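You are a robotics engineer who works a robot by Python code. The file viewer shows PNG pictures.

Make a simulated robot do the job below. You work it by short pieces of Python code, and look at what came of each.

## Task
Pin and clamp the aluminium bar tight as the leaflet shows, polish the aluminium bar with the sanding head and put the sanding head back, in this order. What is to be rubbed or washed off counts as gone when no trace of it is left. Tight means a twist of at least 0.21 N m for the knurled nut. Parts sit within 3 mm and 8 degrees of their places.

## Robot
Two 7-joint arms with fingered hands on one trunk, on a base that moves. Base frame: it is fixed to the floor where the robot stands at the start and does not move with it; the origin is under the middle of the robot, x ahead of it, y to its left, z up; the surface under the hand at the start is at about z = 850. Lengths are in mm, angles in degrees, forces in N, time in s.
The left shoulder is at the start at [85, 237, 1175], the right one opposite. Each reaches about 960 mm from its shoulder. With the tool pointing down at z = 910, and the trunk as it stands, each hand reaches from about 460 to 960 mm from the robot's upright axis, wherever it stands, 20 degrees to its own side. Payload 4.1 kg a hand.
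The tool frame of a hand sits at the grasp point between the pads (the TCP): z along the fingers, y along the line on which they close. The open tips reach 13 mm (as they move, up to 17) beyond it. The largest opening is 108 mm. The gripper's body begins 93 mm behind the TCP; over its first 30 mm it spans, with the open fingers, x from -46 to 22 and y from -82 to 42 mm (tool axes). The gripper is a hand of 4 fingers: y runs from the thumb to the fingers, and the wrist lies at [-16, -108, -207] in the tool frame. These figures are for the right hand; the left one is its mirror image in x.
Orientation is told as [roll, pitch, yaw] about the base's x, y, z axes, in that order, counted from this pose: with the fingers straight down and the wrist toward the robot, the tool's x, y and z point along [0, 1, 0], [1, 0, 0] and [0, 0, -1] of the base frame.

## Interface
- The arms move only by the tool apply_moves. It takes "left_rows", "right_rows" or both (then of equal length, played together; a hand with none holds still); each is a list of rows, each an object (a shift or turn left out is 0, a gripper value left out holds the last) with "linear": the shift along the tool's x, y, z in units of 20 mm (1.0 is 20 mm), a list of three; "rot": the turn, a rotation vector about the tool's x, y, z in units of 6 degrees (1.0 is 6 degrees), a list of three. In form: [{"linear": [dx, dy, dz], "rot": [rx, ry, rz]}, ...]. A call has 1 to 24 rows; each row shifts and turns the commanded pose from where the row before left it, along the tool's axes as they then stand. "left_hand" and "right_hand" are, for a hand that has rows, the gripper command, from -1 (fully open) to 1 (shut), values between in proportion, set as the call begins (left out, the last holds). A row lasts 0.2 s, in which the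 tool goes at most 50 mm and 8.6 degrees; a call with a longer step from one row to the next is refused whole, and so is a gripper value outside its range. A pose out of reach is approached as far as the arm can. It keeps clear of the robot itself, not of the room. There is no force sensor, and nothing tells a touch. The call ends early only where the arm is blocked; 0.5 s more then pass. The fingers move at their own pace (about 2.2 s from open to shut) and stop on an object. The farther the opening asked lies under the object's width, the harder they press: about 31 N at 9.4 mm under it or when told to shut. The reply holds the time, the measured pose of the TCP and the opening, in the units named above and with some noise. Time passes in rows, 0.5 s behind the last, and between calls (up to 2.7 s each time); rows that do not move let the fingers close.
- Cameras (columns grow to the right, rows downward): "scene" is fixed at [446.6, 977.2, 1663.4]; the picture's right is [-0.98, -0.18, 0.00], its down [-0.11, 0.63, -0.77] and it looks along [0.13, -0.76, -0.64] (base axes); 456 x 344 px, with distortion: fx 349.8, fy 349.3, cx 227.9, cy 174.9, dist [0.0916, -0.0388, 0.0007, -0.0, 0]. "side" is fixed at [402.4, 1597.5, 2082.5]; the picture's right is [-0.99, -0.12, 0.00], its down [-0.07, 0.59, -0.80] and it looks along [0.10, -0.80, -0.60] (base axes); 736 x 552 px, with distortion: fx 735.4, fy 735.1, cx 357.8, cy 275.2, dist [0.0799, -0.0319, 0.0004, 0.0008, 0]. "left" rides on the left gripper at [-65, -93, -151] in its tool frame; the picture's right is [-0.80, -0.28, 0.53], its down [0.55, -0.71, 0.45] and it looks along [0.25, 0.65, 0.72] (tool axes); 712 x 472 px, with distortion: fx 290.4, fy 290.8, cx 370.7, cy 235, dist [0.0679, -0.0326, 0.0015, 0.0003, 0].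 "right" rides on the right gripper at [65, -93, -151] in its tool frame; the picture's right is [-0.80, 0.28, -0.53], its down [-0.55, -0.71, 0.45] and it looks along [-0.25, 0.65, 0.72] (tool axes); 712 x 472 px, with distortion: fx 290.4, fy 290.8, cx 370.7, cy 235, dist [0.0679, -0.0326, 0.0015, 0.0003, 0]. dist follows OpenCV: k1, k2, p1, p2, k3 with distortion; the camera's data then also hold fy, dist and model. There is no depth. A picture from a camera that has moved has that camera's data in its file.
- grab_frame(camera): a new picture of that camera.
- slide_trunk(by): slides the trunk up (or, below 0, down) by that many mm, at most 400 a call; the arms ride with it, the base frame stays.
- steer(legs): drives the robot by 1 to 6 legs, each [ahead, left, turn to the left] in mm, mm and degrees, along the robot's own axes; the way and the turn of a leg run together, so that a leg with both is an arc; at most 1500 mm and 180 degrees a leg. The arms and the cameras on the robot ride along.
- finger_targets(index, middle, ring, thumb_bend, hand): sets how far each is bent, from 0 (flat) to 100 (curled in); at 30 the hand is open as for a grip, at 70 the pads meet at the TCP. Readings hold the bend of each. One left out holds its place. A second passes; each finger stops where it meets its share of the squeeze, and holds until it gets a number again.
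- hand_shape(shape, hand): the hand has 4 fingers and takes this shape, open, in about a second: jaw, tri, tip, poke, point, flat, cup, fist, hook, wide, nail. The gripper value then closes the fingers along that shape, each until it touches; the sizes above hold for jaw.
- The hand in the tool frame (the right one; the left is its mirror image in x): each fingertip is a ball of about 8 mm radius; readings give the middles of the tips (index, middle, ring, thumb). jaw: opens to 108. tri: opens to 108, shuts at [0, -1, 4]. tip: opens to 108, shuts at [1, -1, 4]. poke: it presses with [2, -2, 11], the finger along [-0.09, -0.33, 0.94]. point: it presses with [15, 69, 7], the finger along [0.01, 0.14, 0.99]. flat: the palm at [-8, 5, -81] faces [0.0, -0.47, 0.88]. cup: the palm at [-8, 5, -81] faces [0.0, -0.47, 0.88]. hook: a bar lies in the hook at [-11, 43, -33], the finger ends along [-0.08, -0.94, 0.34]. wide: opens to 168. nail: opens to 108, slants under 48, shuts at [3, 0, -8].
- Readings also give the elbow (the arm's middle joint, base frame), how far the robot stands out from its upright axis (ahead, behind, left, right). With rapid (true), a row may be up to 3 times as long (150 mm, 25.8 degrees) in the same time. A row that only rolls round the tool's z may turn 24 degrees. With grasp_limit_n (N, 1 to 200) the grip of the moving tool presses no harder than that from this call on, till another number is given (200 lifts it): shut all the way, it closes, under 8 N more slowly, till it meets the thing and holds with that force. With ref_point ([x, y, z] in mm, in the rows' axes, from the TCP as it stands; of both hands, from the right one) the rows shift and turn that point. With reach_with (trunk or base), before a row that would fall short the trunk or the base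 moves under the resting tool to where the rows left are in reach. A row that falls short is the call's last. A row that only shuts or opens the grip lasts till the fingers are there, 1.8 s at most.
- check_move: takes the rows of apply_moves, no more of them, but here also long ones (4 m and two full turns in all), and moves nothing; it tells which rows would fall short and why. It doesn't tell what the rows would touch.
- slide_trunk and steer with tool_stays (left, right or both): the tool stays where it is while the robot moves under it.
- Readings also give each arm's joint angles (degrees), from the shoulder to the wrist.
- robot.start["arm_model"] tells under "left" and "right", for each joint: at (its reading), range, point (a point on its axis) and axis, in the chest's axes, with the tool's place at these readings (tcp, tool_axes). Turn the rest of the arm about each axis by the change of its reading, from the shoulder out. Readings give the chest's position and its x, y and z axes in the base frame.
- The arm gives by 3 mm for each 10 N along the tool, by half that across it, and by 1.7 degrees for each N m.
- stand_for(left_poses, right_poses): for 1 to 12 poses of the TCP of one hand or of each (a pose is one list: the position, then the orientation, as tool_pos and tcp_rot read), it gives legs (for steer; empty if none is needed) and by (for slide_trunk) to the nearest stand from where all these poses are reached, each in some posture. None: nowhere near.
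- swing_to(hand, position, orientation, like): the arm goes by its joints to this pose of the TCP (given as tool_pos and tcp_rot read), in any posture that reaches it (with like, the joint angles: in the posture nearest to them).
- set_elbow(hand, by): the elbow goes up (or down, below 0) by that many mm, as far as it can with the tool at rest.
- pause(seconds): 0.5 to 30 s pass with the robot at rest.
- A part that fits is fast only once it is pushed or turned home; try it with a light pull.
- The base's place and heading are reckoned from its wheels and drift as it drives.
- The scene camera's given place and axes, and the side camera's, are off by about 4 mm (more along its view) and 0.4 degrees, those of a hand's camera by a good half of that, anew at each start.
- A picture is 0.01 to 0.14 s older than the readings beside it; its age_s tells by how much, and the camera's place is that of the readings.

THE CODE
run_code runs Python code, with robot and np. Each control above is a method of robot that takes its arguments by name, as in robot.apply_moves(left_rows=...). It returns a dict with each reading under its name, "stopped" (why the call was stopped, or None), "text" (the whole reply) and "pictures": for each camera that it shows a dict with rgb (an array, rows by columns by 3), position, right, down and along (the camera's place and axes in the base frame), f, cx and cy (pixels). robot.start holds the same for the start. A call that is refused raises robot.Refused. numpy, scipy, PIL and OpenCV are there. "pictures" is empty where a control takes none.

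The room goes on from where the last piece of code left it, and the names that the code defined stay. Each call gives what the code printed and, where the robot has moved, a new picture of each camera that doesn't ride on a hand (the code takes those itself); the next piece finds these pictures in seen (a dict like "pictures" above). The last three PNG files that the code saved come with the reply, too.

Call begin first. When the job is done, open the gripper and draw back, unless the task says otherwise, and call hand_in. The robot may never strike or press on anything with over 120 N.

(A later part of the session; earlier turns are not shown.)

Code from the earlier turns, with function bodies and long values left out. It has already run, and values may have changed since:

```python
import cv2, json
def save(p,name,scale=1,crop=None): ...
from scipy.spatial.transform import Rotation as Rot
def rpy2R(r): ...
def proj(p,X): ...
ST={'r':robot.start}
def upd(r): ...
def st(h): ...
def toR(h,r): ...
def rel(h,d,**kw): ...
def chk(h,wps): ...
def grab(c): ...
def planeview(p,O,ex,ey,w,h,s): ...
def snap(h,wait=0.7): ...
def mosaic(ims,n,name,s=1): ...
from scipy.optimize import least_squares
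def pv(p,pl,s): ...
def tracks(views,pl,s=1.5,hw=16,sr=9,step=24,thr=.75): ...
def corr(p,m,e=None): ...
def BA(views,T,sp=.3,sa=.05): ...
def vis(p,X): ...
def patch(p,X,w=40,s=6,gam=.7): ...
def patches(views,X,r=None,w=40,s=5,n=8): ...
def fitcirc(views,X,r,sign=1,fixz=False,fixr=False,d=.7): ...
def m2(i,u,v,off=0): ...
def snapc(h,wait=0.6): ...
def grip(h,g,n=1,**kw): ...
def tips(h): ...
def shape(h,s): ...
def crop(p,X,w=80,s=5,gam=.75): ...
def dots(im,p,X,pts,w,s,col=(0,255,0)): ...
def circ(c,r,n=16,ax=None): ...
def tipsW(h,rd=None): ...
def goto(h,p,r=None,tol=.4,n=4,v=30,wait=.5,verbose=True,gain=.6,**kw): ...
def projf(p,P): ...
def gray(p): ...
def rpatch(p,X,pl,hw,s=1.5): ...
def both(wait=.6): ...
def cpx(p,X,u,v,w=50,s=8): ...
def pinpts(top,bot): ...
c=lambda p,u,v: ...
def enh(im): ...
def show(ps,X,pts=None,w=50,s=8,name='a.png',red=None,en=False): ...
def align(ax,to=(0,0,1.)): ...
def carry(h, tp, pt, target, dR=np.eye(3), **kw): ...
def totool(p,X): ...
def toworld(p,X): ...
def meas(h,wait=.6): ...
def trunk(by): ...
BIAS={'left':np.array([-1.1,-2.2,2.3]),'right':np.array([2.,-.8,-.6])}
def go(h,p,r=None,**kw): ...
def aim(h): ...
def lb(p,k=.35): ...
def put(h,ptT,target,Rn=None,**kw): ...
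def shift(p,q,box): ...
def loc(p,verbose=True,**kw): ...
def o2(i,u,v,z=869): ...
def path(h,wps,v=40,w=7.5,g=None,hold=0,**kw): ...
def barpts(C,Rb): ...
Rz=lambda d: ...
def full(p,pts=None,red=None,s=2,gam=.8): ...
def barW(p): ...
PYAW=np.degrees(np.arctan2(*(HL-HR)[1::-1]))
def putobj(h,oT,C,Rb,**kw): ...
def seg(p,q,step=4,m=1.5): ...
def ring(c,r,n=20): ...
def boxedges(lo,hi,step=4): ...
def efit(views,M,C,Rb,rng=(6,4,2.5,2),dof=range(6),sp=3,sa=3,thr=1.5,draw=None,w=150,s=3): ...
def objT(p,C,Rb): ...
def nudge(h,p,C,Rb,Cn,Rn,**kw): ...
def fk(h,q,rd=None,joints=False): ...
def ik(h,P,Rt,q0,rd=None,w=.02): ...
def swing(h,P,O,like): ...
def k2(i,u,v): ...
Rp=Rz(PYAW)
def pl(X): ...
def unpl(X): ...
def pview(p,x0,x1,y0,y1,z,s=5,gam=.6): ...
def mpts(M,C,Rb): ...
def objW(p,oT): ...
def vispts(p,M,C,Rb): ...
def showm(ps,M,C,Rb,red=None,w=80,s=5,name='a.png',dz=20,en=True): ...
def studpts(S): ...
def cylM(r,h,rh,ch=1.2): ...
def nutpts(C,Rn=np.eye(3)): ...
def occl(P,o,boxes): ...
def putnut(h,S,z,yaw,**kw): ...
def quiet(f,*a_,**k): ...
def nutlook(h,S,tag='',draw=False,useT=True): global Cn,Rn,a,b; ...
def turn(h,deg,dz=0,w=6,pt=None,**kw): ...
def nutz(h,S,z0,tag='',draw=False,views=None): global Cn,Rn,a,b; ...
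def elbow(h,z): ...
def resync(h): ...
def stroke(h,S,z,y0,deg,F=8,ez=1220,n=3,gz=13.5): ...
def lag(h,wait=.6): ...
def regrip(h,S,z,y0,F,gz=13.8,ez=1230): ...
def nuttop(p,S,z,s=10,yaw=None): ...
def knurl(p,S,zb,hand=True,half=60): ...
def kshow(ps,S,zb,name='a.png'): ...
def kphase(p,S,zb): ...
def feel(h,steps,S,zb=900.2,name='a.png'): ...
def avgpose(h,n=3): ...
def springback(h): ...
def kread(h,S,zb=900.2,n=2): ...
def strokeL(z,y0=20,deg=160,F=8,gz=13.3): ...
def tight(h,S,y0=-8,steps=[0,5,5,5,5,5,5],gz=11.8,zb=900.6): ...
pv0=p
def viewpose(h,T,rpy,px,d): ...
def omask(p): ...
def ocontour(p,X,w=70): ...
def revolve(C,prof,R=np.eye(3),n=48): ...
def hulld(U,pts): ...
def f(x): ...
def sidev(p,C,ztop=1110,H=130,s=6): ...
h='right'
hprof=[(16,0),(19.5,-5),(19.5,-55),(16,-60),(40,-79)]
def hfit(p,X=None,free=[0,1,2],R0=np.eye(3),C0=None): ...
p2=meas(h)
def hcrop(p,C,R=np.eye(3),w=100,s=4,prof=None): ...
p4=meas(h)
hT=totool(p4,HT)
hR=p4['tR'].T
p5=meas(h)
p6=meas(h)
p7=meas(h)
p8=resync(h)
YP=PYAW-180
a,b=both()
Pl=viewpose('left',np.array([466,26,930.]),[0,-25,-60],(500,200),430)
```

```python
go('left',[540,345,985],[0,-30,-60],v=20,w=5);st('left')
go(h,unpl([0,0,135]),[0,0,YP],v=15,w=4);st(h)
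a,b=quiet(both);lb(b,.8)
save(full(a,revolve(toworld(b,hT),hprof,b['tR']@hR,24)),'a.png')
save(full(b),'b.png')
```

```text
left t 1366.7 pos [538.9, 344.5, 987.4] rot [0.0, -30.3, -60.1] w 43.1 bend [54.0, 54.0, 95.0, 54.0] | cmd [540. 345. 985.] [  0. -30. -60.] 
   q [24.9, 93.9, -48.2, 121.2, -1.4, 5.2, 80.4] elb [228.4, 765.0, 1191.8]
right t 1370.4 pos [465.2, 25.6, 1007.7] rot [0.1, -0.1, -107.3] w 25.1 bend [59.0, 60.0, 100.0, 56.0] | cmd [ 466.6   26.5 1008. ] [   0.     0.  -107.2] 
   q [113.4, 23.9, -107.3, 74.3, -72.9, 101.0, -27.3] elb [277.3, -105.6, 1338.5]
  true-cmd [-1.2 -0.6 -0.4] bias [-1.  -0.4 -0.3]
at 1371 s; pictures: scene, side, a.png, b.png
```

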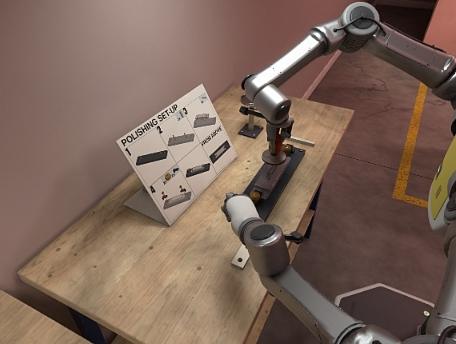

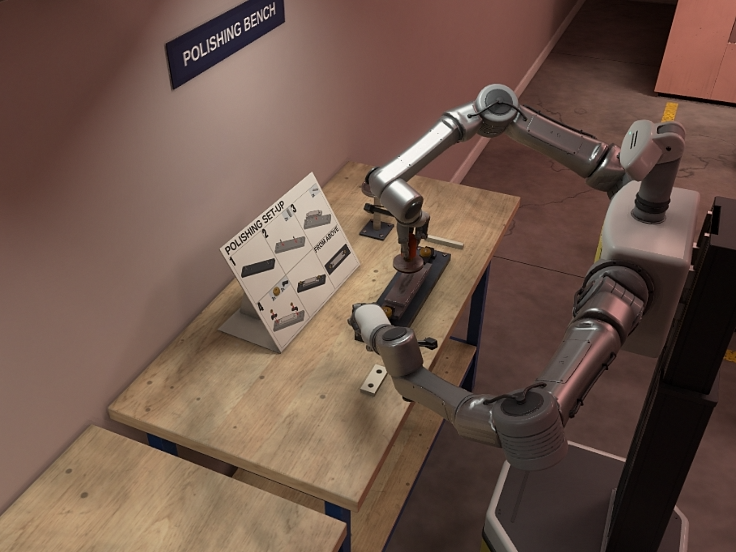

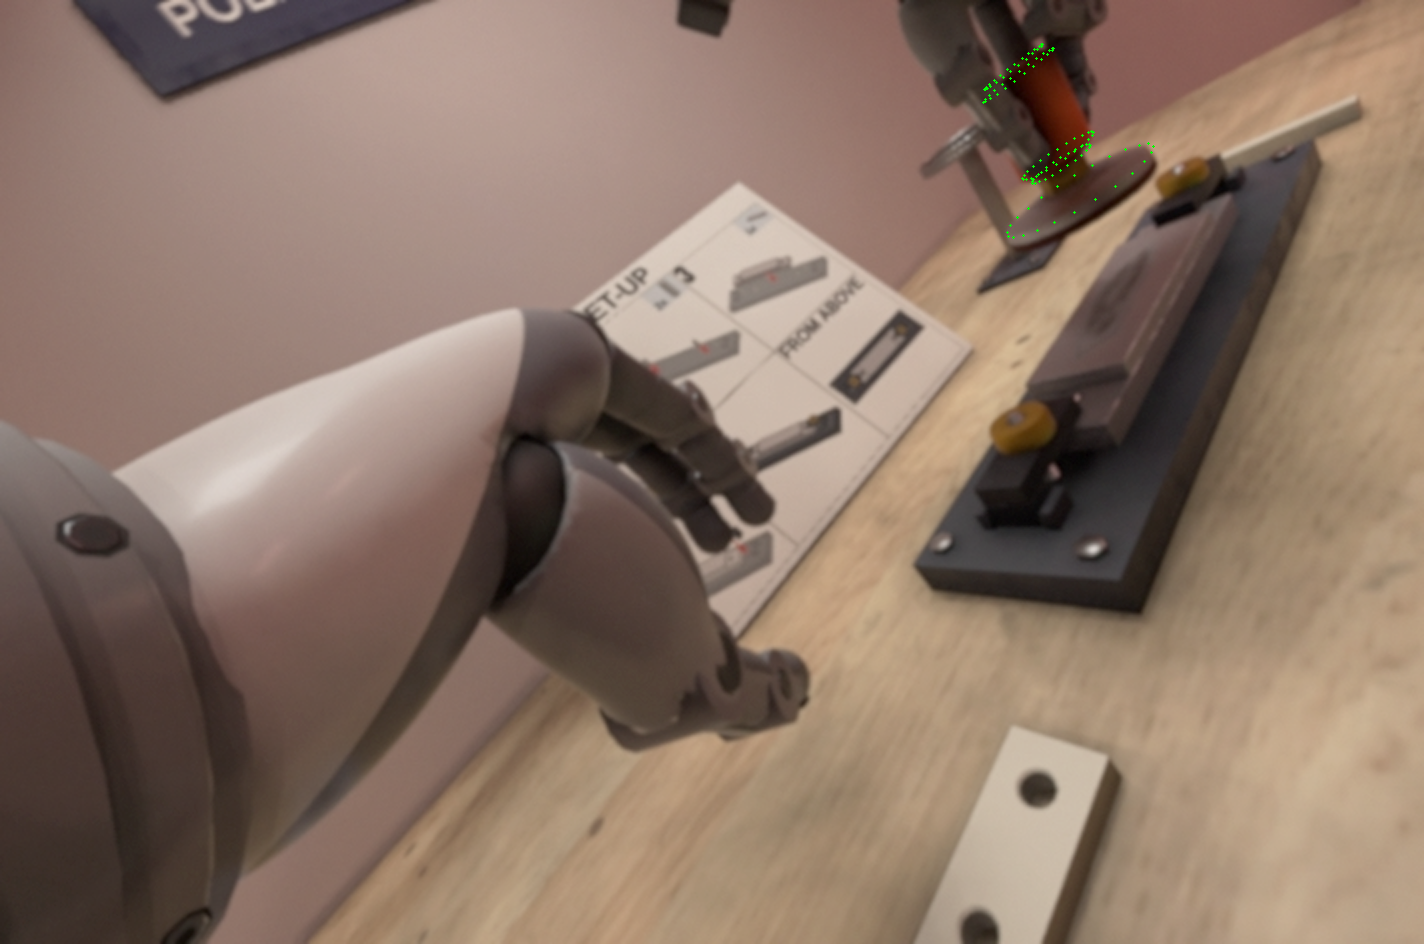

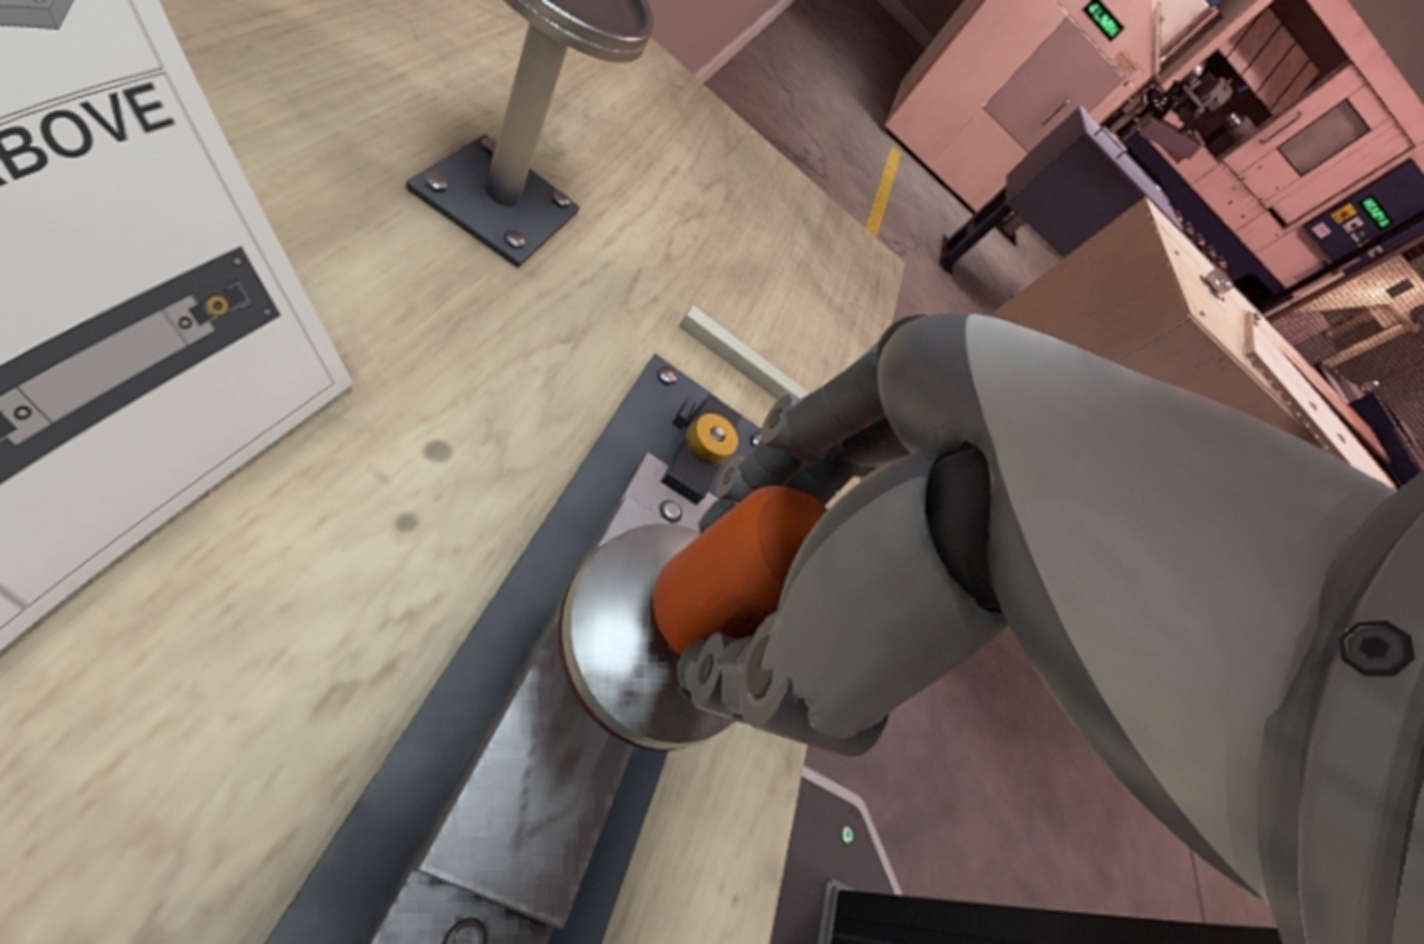

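```python
def sidev2(p,C,ztop,H=110,s=6): return sidev(p,C,int(ztop//10*10),H,s)
RP=rpy2R([0,0,YP])
go(h,unpl([0,0,965-873]),RP,v=8)
a,b=quiet(both);lb(b,.8);im0=sidev2(a,toworld(b,hT),1000,120)
log=[]
for z in (958,955,953,951,949,947):
    go(h,unpl([0,0,z-873]),RP,v=2);p=meas(h);log.append(p)
    print(z,'true',pl(p['tp']).round(1),p['tp'][2].round(1),'rot',Rot.from_matrix(p['tR']@RP.T).as_rotvec(degrees=True).round(2).tolist(),'w',ST['r']['right_gripper_width'])
    if p['tp'][2]-z>1.3: break
a,b=quiet(both)
save(np.hstack([im0,sidev2(a,toworld(b,hT),1000,120)]),'a.png')
mosaic([hcrop(p,toworld(p,hT),p['tR']@hR) for p in (log[0],b)],2,'b.png')
```

```text
true-cmd [-0.5 -0.9 -0.1] bias [-0.6 -0.8 -0.2]
958 true [ 0.4  0.2 85.3] 958.3 rot [-0.18, -0.1, -0.02] w 25.1
955 true [ 0.3 -0.2 82.4] 955.4 rot [-0.21, -0.11, -0.04] w 25.1
953 true [ 0.2  0.2 80.1] 953.1 rot [-0.17, -0.11, 0.01] w 25.1
951 true [ 0.2 -0.3 78.5] 951.5 rot [-0.16, -0.1, -0.01] w 25.1
949 true [-0.7 -0.3 76. ] 949.0 rot [-0.19, -0.1, 0.03] w 25.1
947 true [-0.7 -0.2 75.7] 948.7 rot [-0.5, -0.05, 0.08] w 23.2
at 1382 s; pictures: scene, side, a.png, b.png
```

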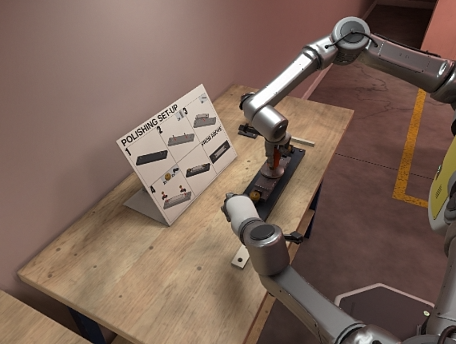

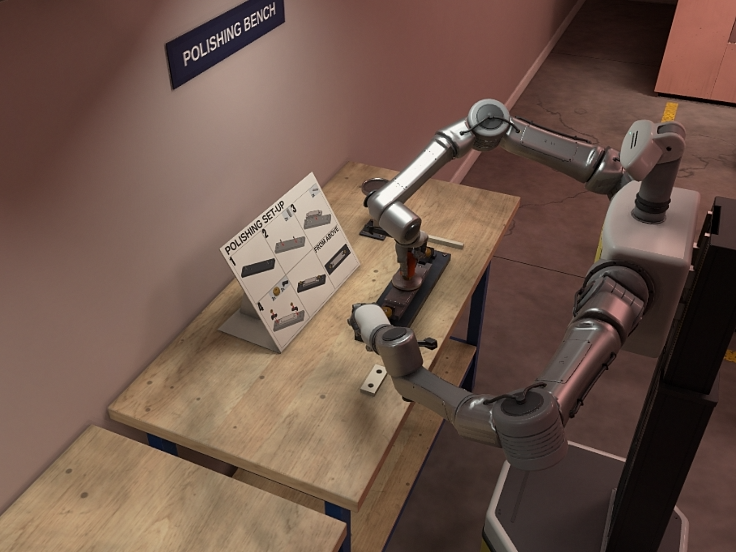

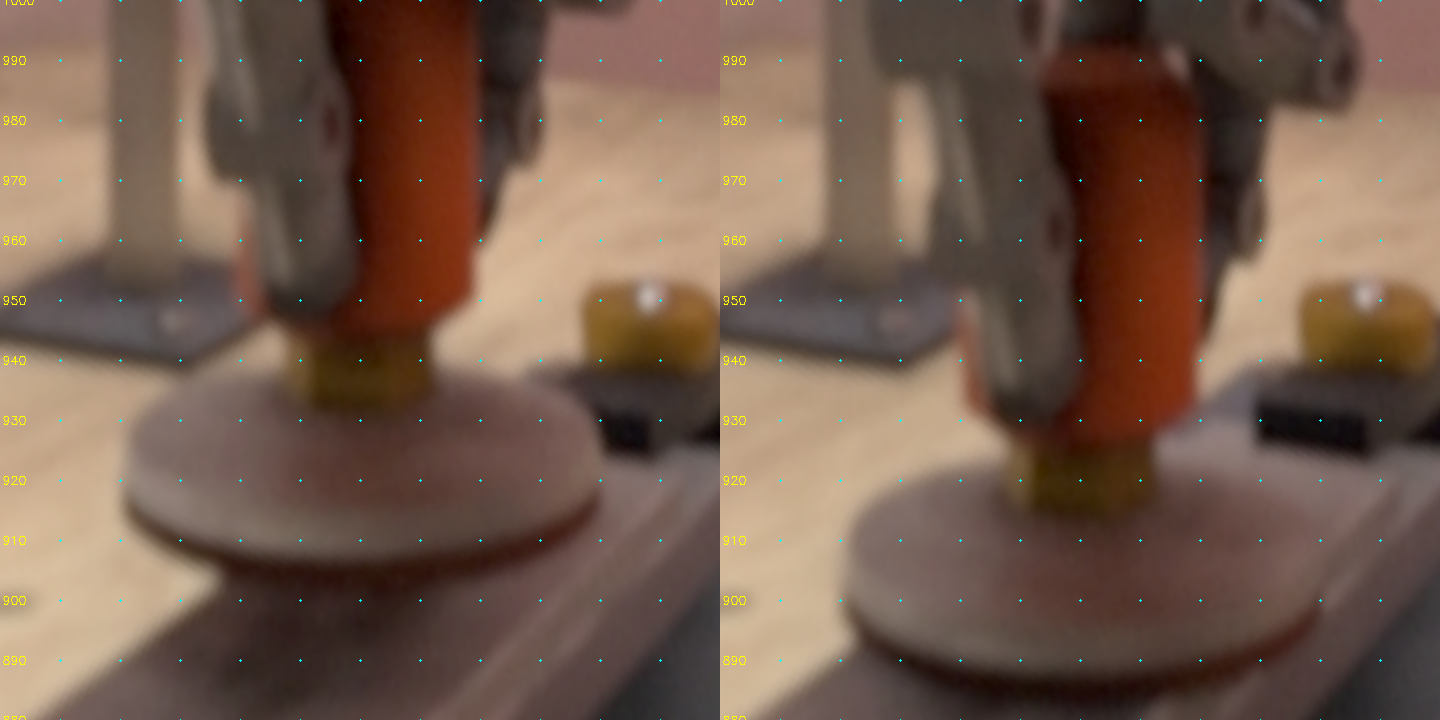

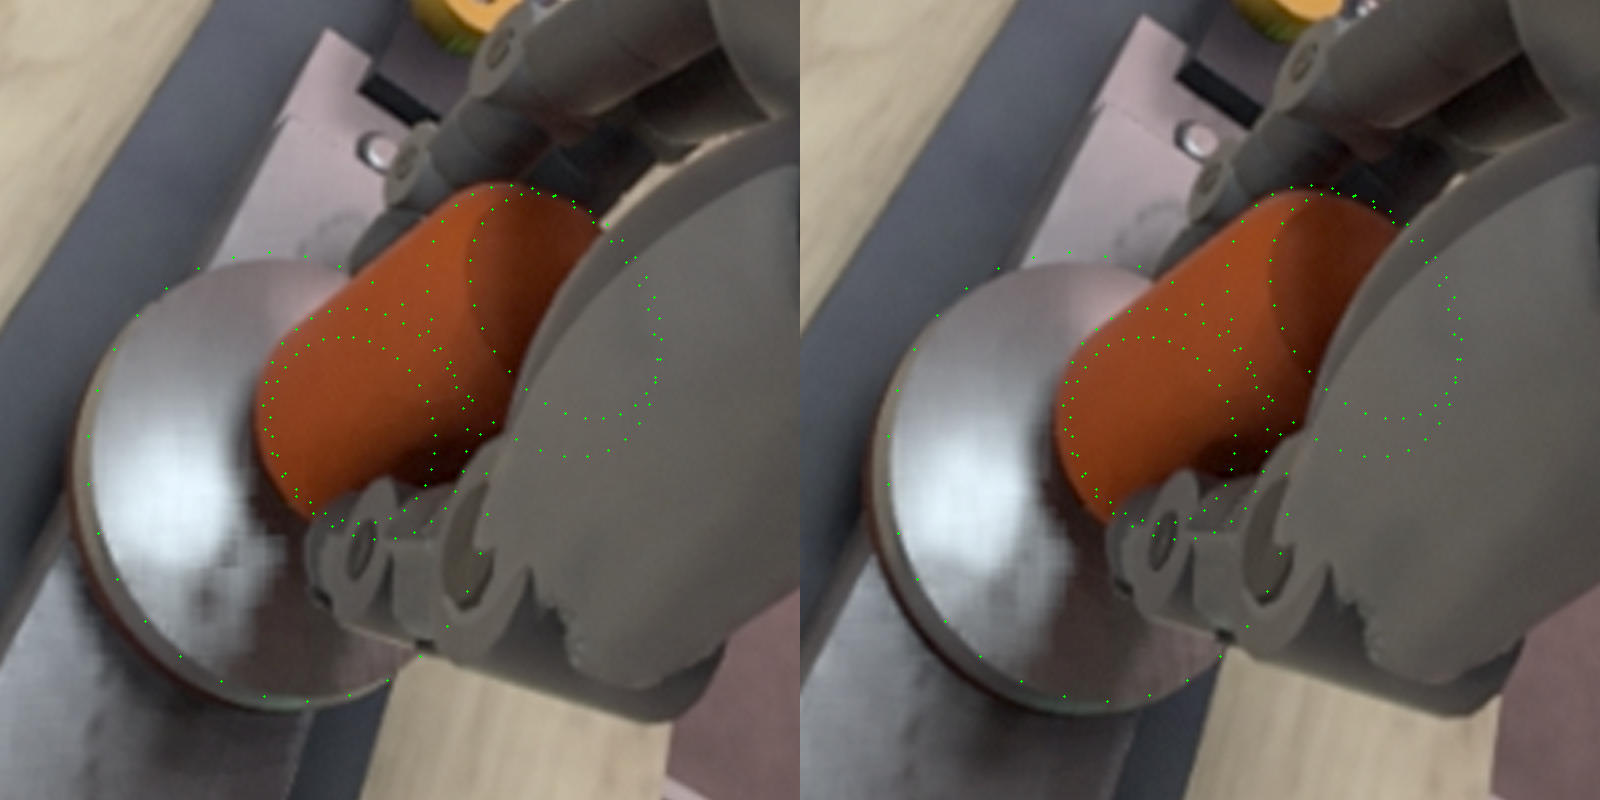

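```python
def rub(pts,z,v=12,R=None):
    R=RP if R is None else R
    return path('right',[(unpl([x,y,z-873])-BIAS['right'],R) for x,y in pts],v=v)
def state(z,tag=''):
    p=meas('right');e=Rot.from_matrix(p['tR']@RP.T).as_rotvec(degrees=True)@Rp
    print(tag,'true',pl(p['tp']).round(1),'F~',round((p['tp'][2]-z)*3.3,1),'rot(pl)',e.round(2).tolist(),'w',ST['r']['right_gripper_width'],[ST['r']['right_fingertips'][i] for i in(0,1,3)]);return p
z=945.5;ps=[]
rub([(0,0)],z,v=2);ps.append(state(z))
for x in (35,-35,0):
    rub([(x,0)],z,v=8);ps.append(state(z,x))
mosaic([hcrop(p,toworld(p,hT),p['tR']@hR,s=3) for p in ps],2,'b.png')
```

```text
true [-0.4  0.4 75.5] F~ 9.8 rot(pl) [-0.22, 0.47, -0.04] w 22.5 [[10.1, 18.9, 4.7], [-8.3, 20.4, 4.7], [-0.6, -25.1, 3.1]]
35 true [34.   1.1 75.2] F~ 9.0 rot(pl) [-0.21, 0.46, -0.08] w 22.4 [[10.1, 18.9, 4.7], [-8.3, 20.4, 4.7], [-0.6, -25.1, 3.1]]
-35 true [-33.1  -0.4  75.4] F~ 9.7 rot(pl) [-0.23, 0.13, -0.0] w 21.5 [[11.6, 17.6, 4.7], [-7.4, 19.6, 3.8], [-1.9, -24.1, 3.0]]
0 true [-1.7 -0.5 75.4] F~ 9.6 rot(pl) [-0.18, 0.38, -0.03] w 22.0 [[8.6, 19.1, 4.7], [-8.8, 19.2, 3.8], [-2.1, -23.8, 2.7]]
at 1391 s; pictures: scene, side, b.png
```

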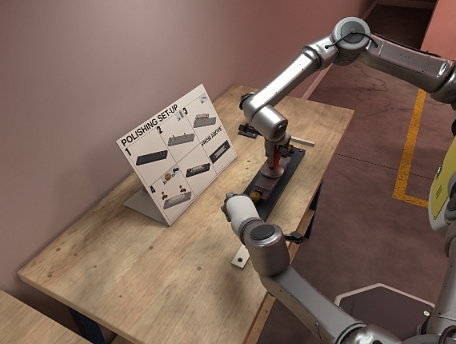

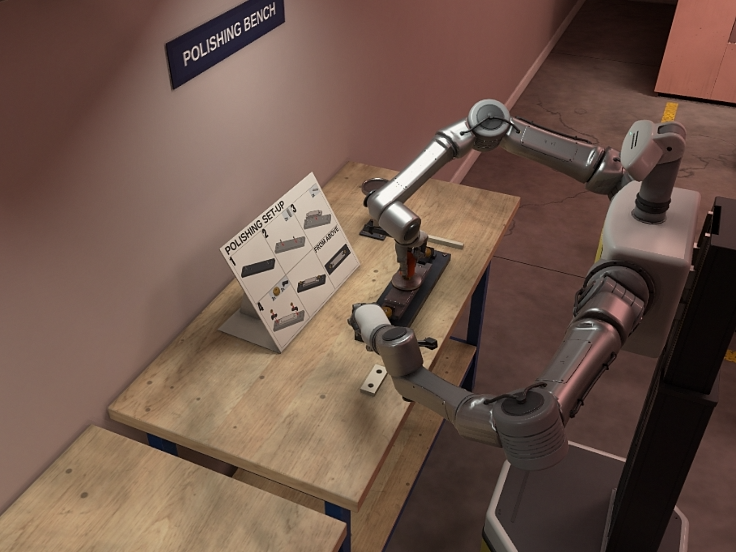

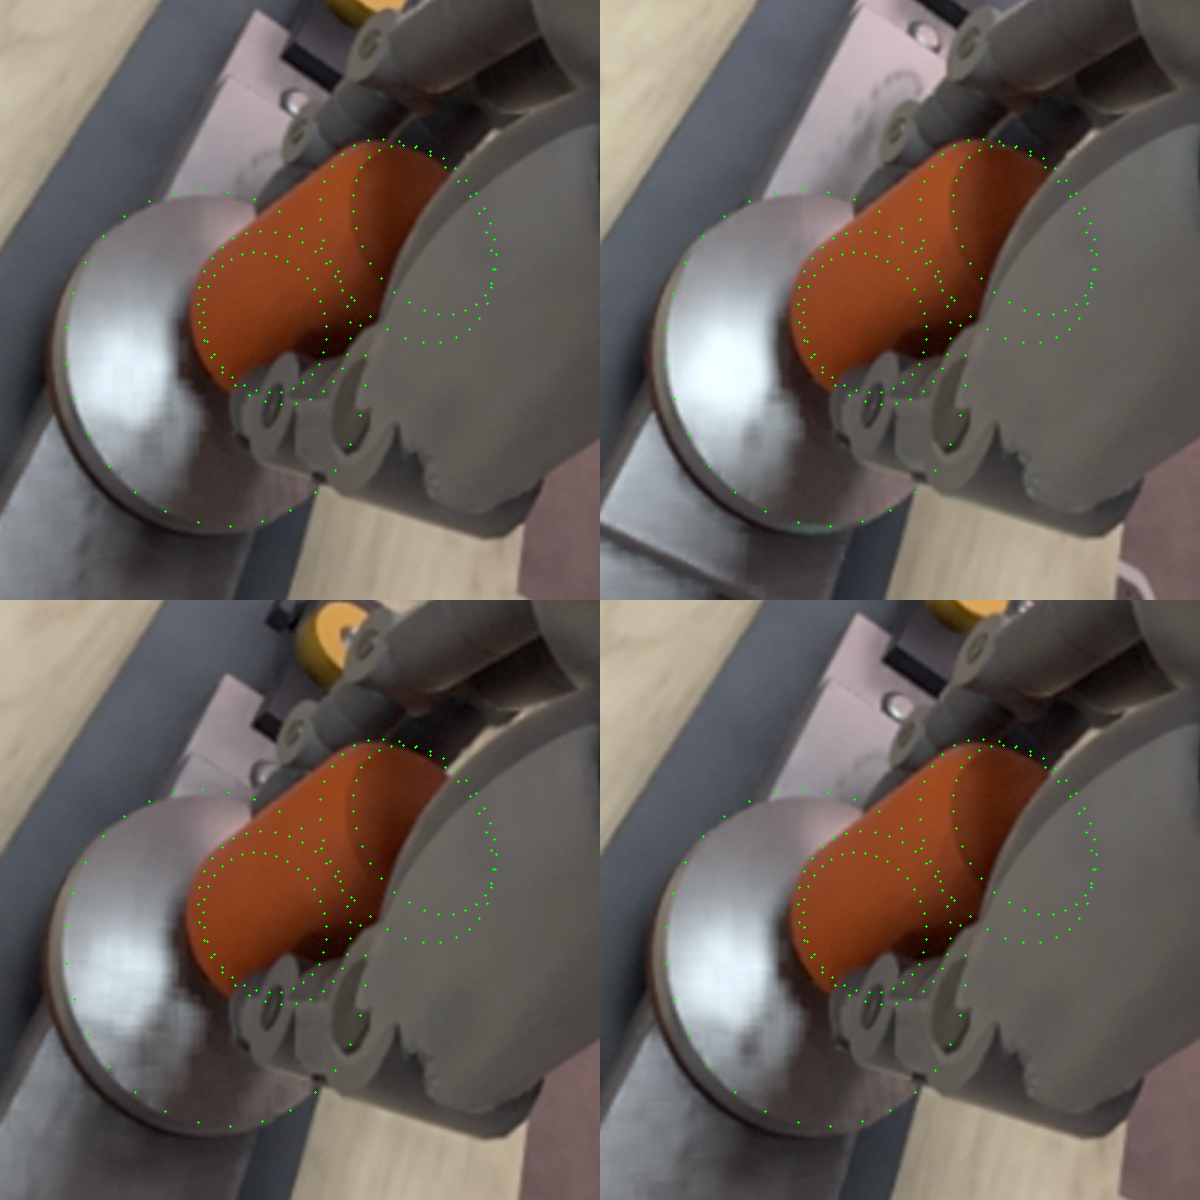

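```python
def hedge(p):
    # outline of the orange handle that is free of the fingers
    X=toworld(p,[0,0,-10]);w=70;o=omask(p);u,v=proj(p,X);s=4
    M=np.array([[s,0,(w-u)*s],[0,s,(w-v)*s]]);oo=cv2.warpAffine(o.astype('f4'),M,(2*w*s,2*w*s),flags=cv2.INTER_LINEAR)
    m=(oo>.25).astype('u1');cs_,_=cv2.findContours(m,cv2.RETR_EXTERNAL,cv2.CHAIN_APPROX_NONE);c=max(cs_,key=len)[:,0]/s+[u-w,v-w]
    keep=((c[:,1]<298)&(c[:,0]<400)&(c[:,1]<298-(c[:,0]-345)*.75))|((c[:,0]<337)&(c[:,1]<322))
    return c[keep][::4]
def inhand(p,z0=None):
    c=hedge(p);z0=hT[2] if z0 is None else z0
    def f(x):
        P=revolve(toworld(p,[x[0],x[1],x[2]]),hprof[:4]);return np.r_[hulld(proj(p,P),c),(x[2]-z0)/.7]
    s=least_squares(f,[0,0,z0],loss='soft_l1',f_scale=.5);return s.x,np.median(abs(s.fun))
for p in [p2,p4,p5,p6,p7,p8]+log[:1]+log[-1:]+ps: print(*inhand(p))
p=ps[-1];c=hedge(p);im=full(p,s=4)
for u,v in c: cv2.circle(im,(int(u*4+1.5),int(v*4+1.5)),1,(0,255,0),-1)
save(im[800:1600,1000:1900],'a.png')
```

```text
[  0.8  -2.  -46.3] 0.17825927130691355
[  1.2  -2.8 -46.5] 0.25089270235184813
[  0.9  -2.6 -46.4] 0.40551046101126076
[  1.6  -2.4 -45.4] 0.2674897607624871
[  1.9  -2.7 -45.7] 0.30401244862690646
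[  2.9  -3.6 -46.7] 0.9084386200769359
[  8.3 -15.5 -67.8] 0.9335363851337775
[  6.7 -13.5 -62.7] 0.7952043736188728
[  6.8 -12.7 -61.3] 0.9029287265520338
[  6.2 -11.  -58.6] 0.924268666848036
[  6.9 -12.5 -59.2] 0.837261882043606
[  6.9 -13.8 -62.6] 0.8112950650423159
at 1391 s; pictures: a.png
```

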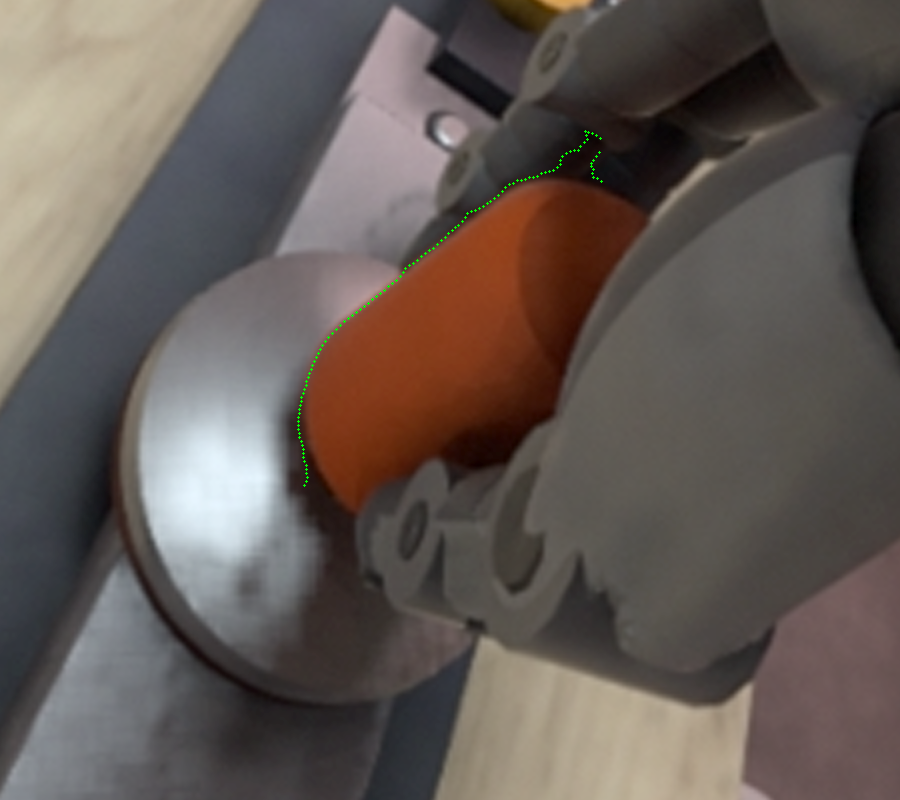

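```python
def hedge(p):
    X=toworld(p,[0,0,-10]);w=70;im=p['rgb'].astype('f4');o=im[...,0]-im[...,1];u,v=proj(p,X);s=4
    M=np.array([[s,0,(w-u)*s],[0,s,(w-v)*s]]);oo=cv2.warpAffine(o,M,(2*w*s,2*w*s),flags=cv2.INTER_LINEAR)
    thr=.5*np.median(o[285:305,340:365])+3
    m=(oo>thr).astype('u1');cs_,_=cv2.findContours(m,cv2.RETR_EXTERNAL,cv2.CHAIN_APPROX_NONE);c=max(cs_,key=len)[:,0]/s+[u-w,v-w]
    keep=((c[:,1]<298)&(c[:,0]<385)&(c[:,1]<298-(c[:,0]-345)*.75))|((c[:,0]<337)&(c[:,1]<322))
    return c[keep][::4]
def inhand(p,z0=None):
    c=hedge(p);z0=hT[2] if z0 is None else z0
    def f(x):
        P=revolve(toworld(p,[x[0],x[1],z0]),hprof[:4]);return hulld(proj(p,P),c)
    s=least_squares(f,[0,0],loss='soft_l1',f_scale=.5);return s.x,np.median(abs(s.fun)).round(2)
for p in [p2,p4,p5,p6,p7,p8]+log[:1]+log[-1:]+ps: print(*inhand(p))
```

```text
[-0.6  1.1] 0.28
[-0.3 -0. ] 0.19
[-0.6  0.2] 0.45
[ 0.3 -0.1] 0.19
[ 0.6 -0.3] 0.26
[ 1.1 -0. ] 0.3
[ 1.2 -0.1] 0.3
[ 0.7 -1. ] 0.23
[ 1.2 -0.9] 0.18
[ 1.3 -0.6] 0.2
[ 1.9 -1.9] 0.2
[ 0.9 -1.3] 0.17
at 1391 s; pictures: none, as the robot has not moved
```

```python
def batch(n,z,x0=-57,x1=57,y=-2,v=15):
    pts=[]
    for i in range(n): pts+=[(x1,y),(x0,y)]
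    rub(pts+[(0,y)],z,v=v);p=state(z);ih=inhand(p)[0];print('   inhand',ih);return p,ih
for k in range(2):
    p,ih=batch(2,z)
    if np.abs(ih).max()>4: break
rub([(0,-2)],985,v=6)
a,b=quiet(both)
save(np.vstack([pview(a,-120,120,-45,45,26,5,gam=.8),pview(b,-120,120,-45,45,26,5,gam=.8)]),'a.png');print(inhand(b))
```

```text
true [-2.5 -1.3 75. ] F~ 8.2 rot(pl) [-0.23, 0.49, -0.04] w 22.0 [[10.0, 19.5, 4.8], [-10.4, 20.0, 4.0], [-1.9, -25.1, 2.8]]
   inhand [ 1.2 -1.3]
 true [-1.3 -2.1 75. ] F~ 8.2 rot(pl) [-0.23, 0.48, -0.06] w 21.5 [[9.9, 19.6, 5.5], [-8.0, 19.4, 3.5], [-1.9, -25.1, 2.8]]
   inhand [ 1.8 -1.2]
(array([ 1.8, -1.5]), np.float64(0.28))
at 1409 s; pictures: scene, side, a.png
```

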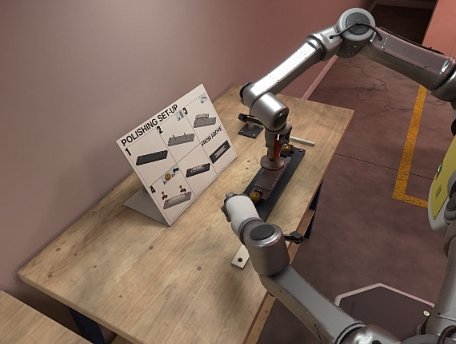

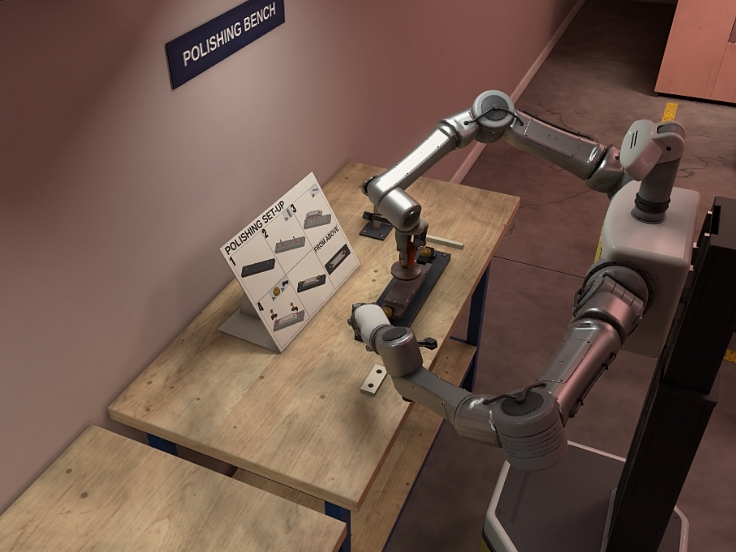

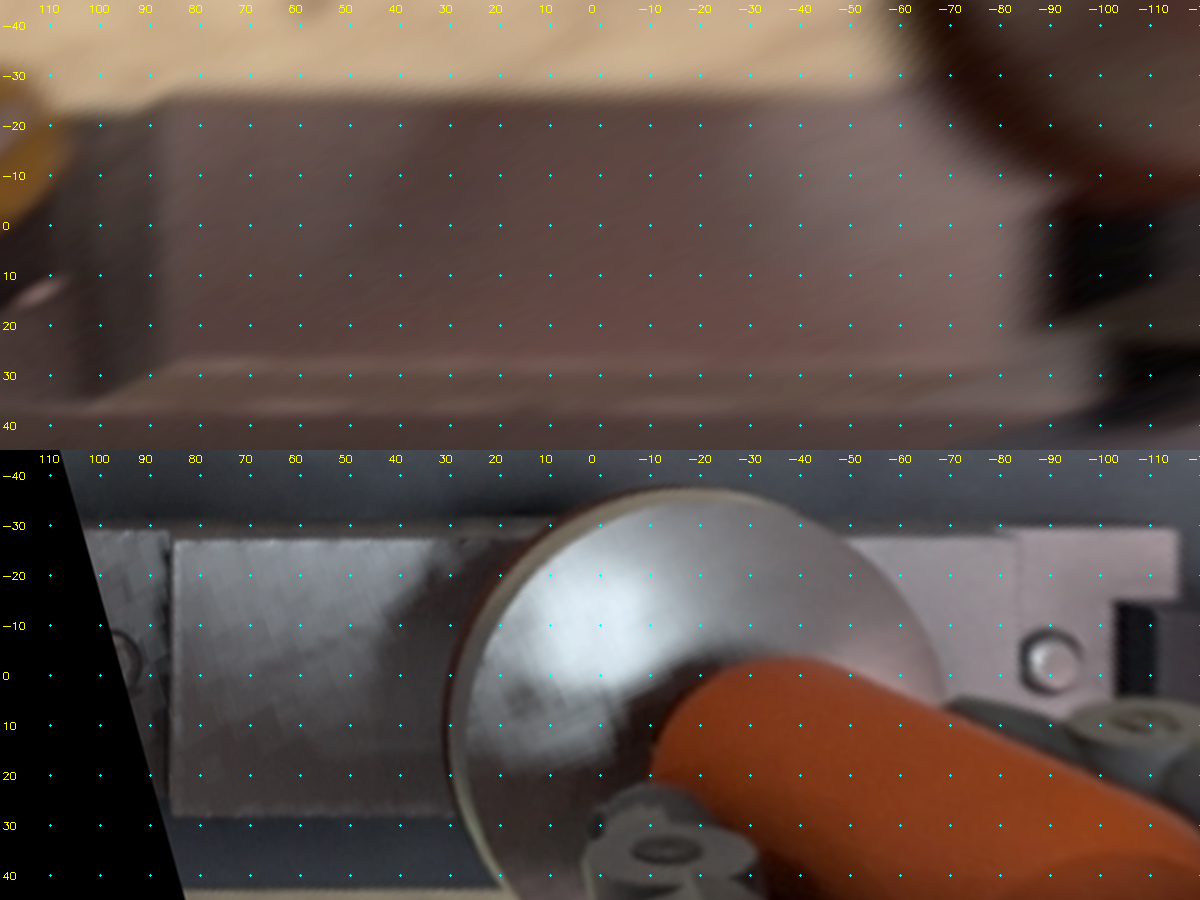

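```python
go(h,unpl([0,0,1015-873]),RP,v=10)
go(h,[470,0,1020],[0,0,-30],v=15,w=4)
elbow(h,1250);resync(h)
go(h,[505,-75,1020],[0,-8,-10],v=15,w=4)
b=meas(h);st(h);print(inhand(b) )
save(full(b,gam=1),'a.png');save(np.vstack([pview(pv0,-100,100,-35,35,26,7,gam=1),pview(b,-100,100,-35,35,26,7,gam=1)]),'b.png')
```

```text
right t 1419.6 pos [504.3, -74.9, 1019.7] rot [0.2, -7.9, -10.2] w 20.6 bend [61.0, 63.0, 100.0, 57.0] | cmd [ 505.  -75. 1020.] [  0.  -8. -10.] 
   q [85.1, 57.6, -70.0, 106.5, -122.7, 70.3, -113.0] elb [161.4, -329.6, 1241.8]
(array([2.3, 3.3]), np.float64(0.81))
at 1420 s; pictures: scene, side, a.png, b.png
```

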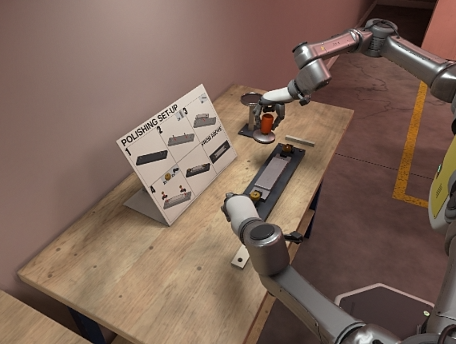

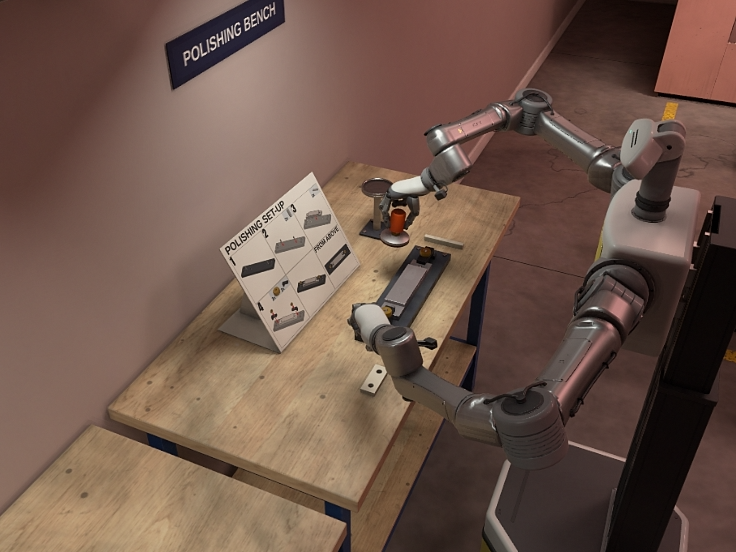

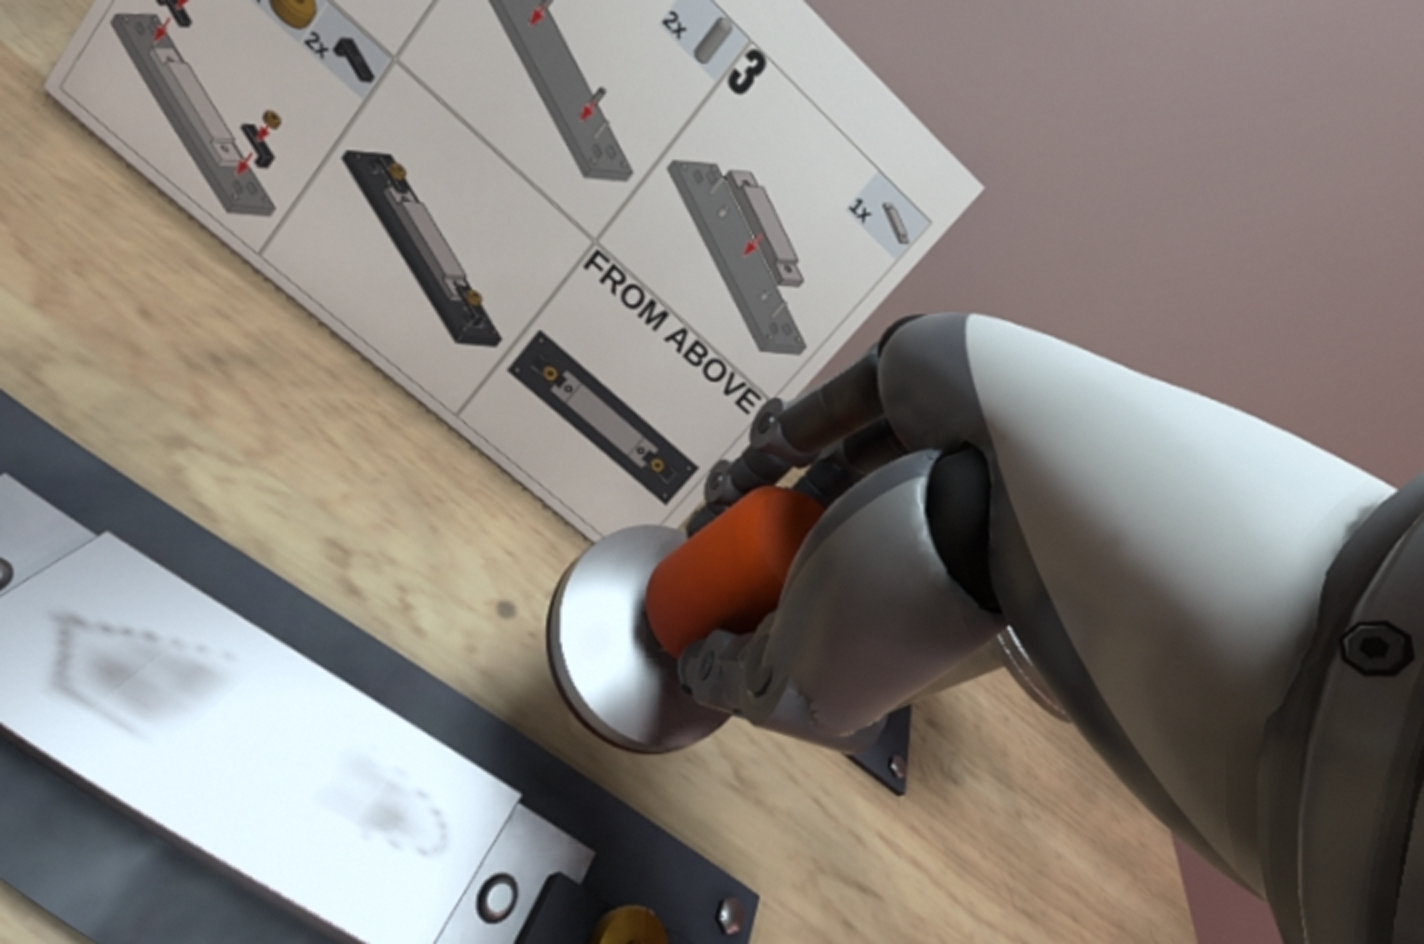

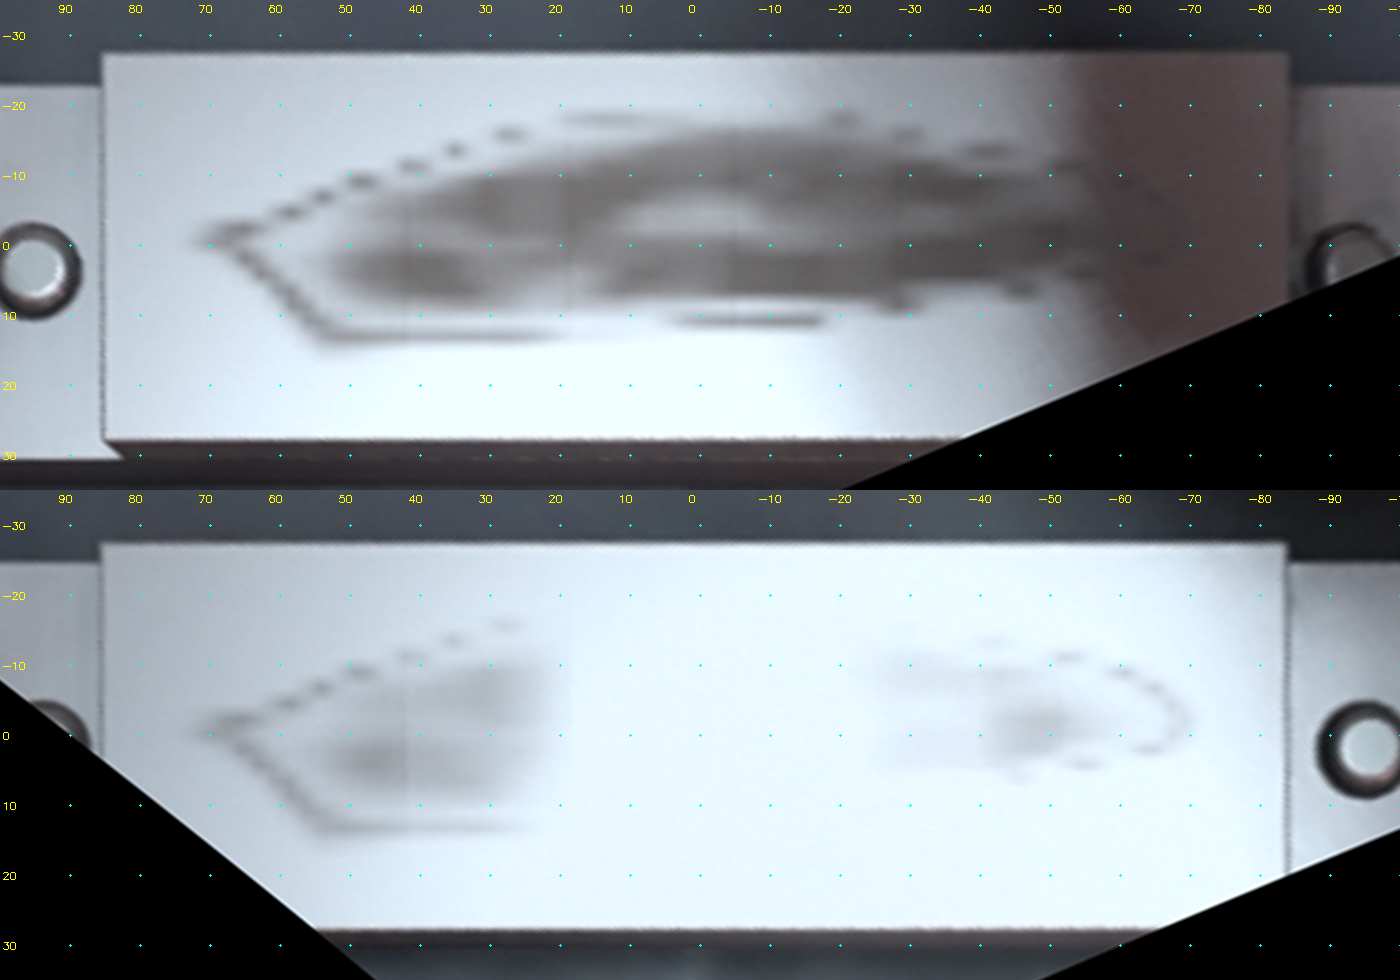

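```python
def inhand(p,z0=None):
    c=hedge(p);z0=hT[2] if z0 is None else z0;R_=p['tR']@np.diag([1,-1,-1.])
    def f(x):
        P=revolve(toworld(p,[x[0],x[1],z0]),hprof[:4],R_);return hulld(proj(p,P),c)
    s=least_squares(f,[0,0],loss='soft_l1',f_scale=.5);return s.x,np.median(abs(s.fun)).round(2)
print(inhand(b));pv1=b
go(h,[470,10,1000],[0,0,-40],v=15,w=4)
go(h,unpl([0,0,965-873]),RP,v=12,w=4)
p=meas(h);lb(p,.9);print(inhand(p));st(h)
rub([(0,0)],952,v=4);p1=state(952);rub([(0,0)],947.5,v=1.5);p2_=state(947.5);print(inhand(p1),inhand(p2_))
mosaic([hcrop(p,toworld(p,hT),p['tR']@hR) for p in (p1,p2_)],2,'b.png')
```

```text
(array([ 2.8, -1.5]), np.float64(0.19))
  true-cmd [ 1.4  0.8 -0.9] bias [ 1.3  0.8 -0.8]
(array([ 2.2, -2.9]), np.float64(0.45))
right t 1426.3 pos [466.7, 26.2, 964.7] rot [0.0, -0.1, -106.9] w 20.6 bend [61.0, 62.0, 100.0, 57.0] | cmd [466.6  26.5 965. ] [   0.     0.  -107.2] 
   q [105.9, 22.9, -101.2, 73.3, -80.5, 103.6, -25.2] elb [291.6, -114.0, 1290.9]
 true [-0.5 -0.  80.1] F~ 3.6 rot(pl) [0.13, 0.16, 0.28] w 20.6 [[10.4, 18.7, 5.0], [-10.3, 18.2, 4.5], [-2.0, -25.3, 2.7]]
 true [-1.4  0.9 76.7] F~ 7.2 rot(pl) [0.17, 0.49, 0.2] w 21.1 [[8.1, 16.9, 4.6], [-8.9, 19.4, 4.5], [-2.0, -25.3, 2.7]]
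(array([ 2.2, -2.9]), np.float64(0.52)) (array([ 1. , -2.9]), np.float64(0.27))
at 1430 s; pictures: scene, side, b.png
```

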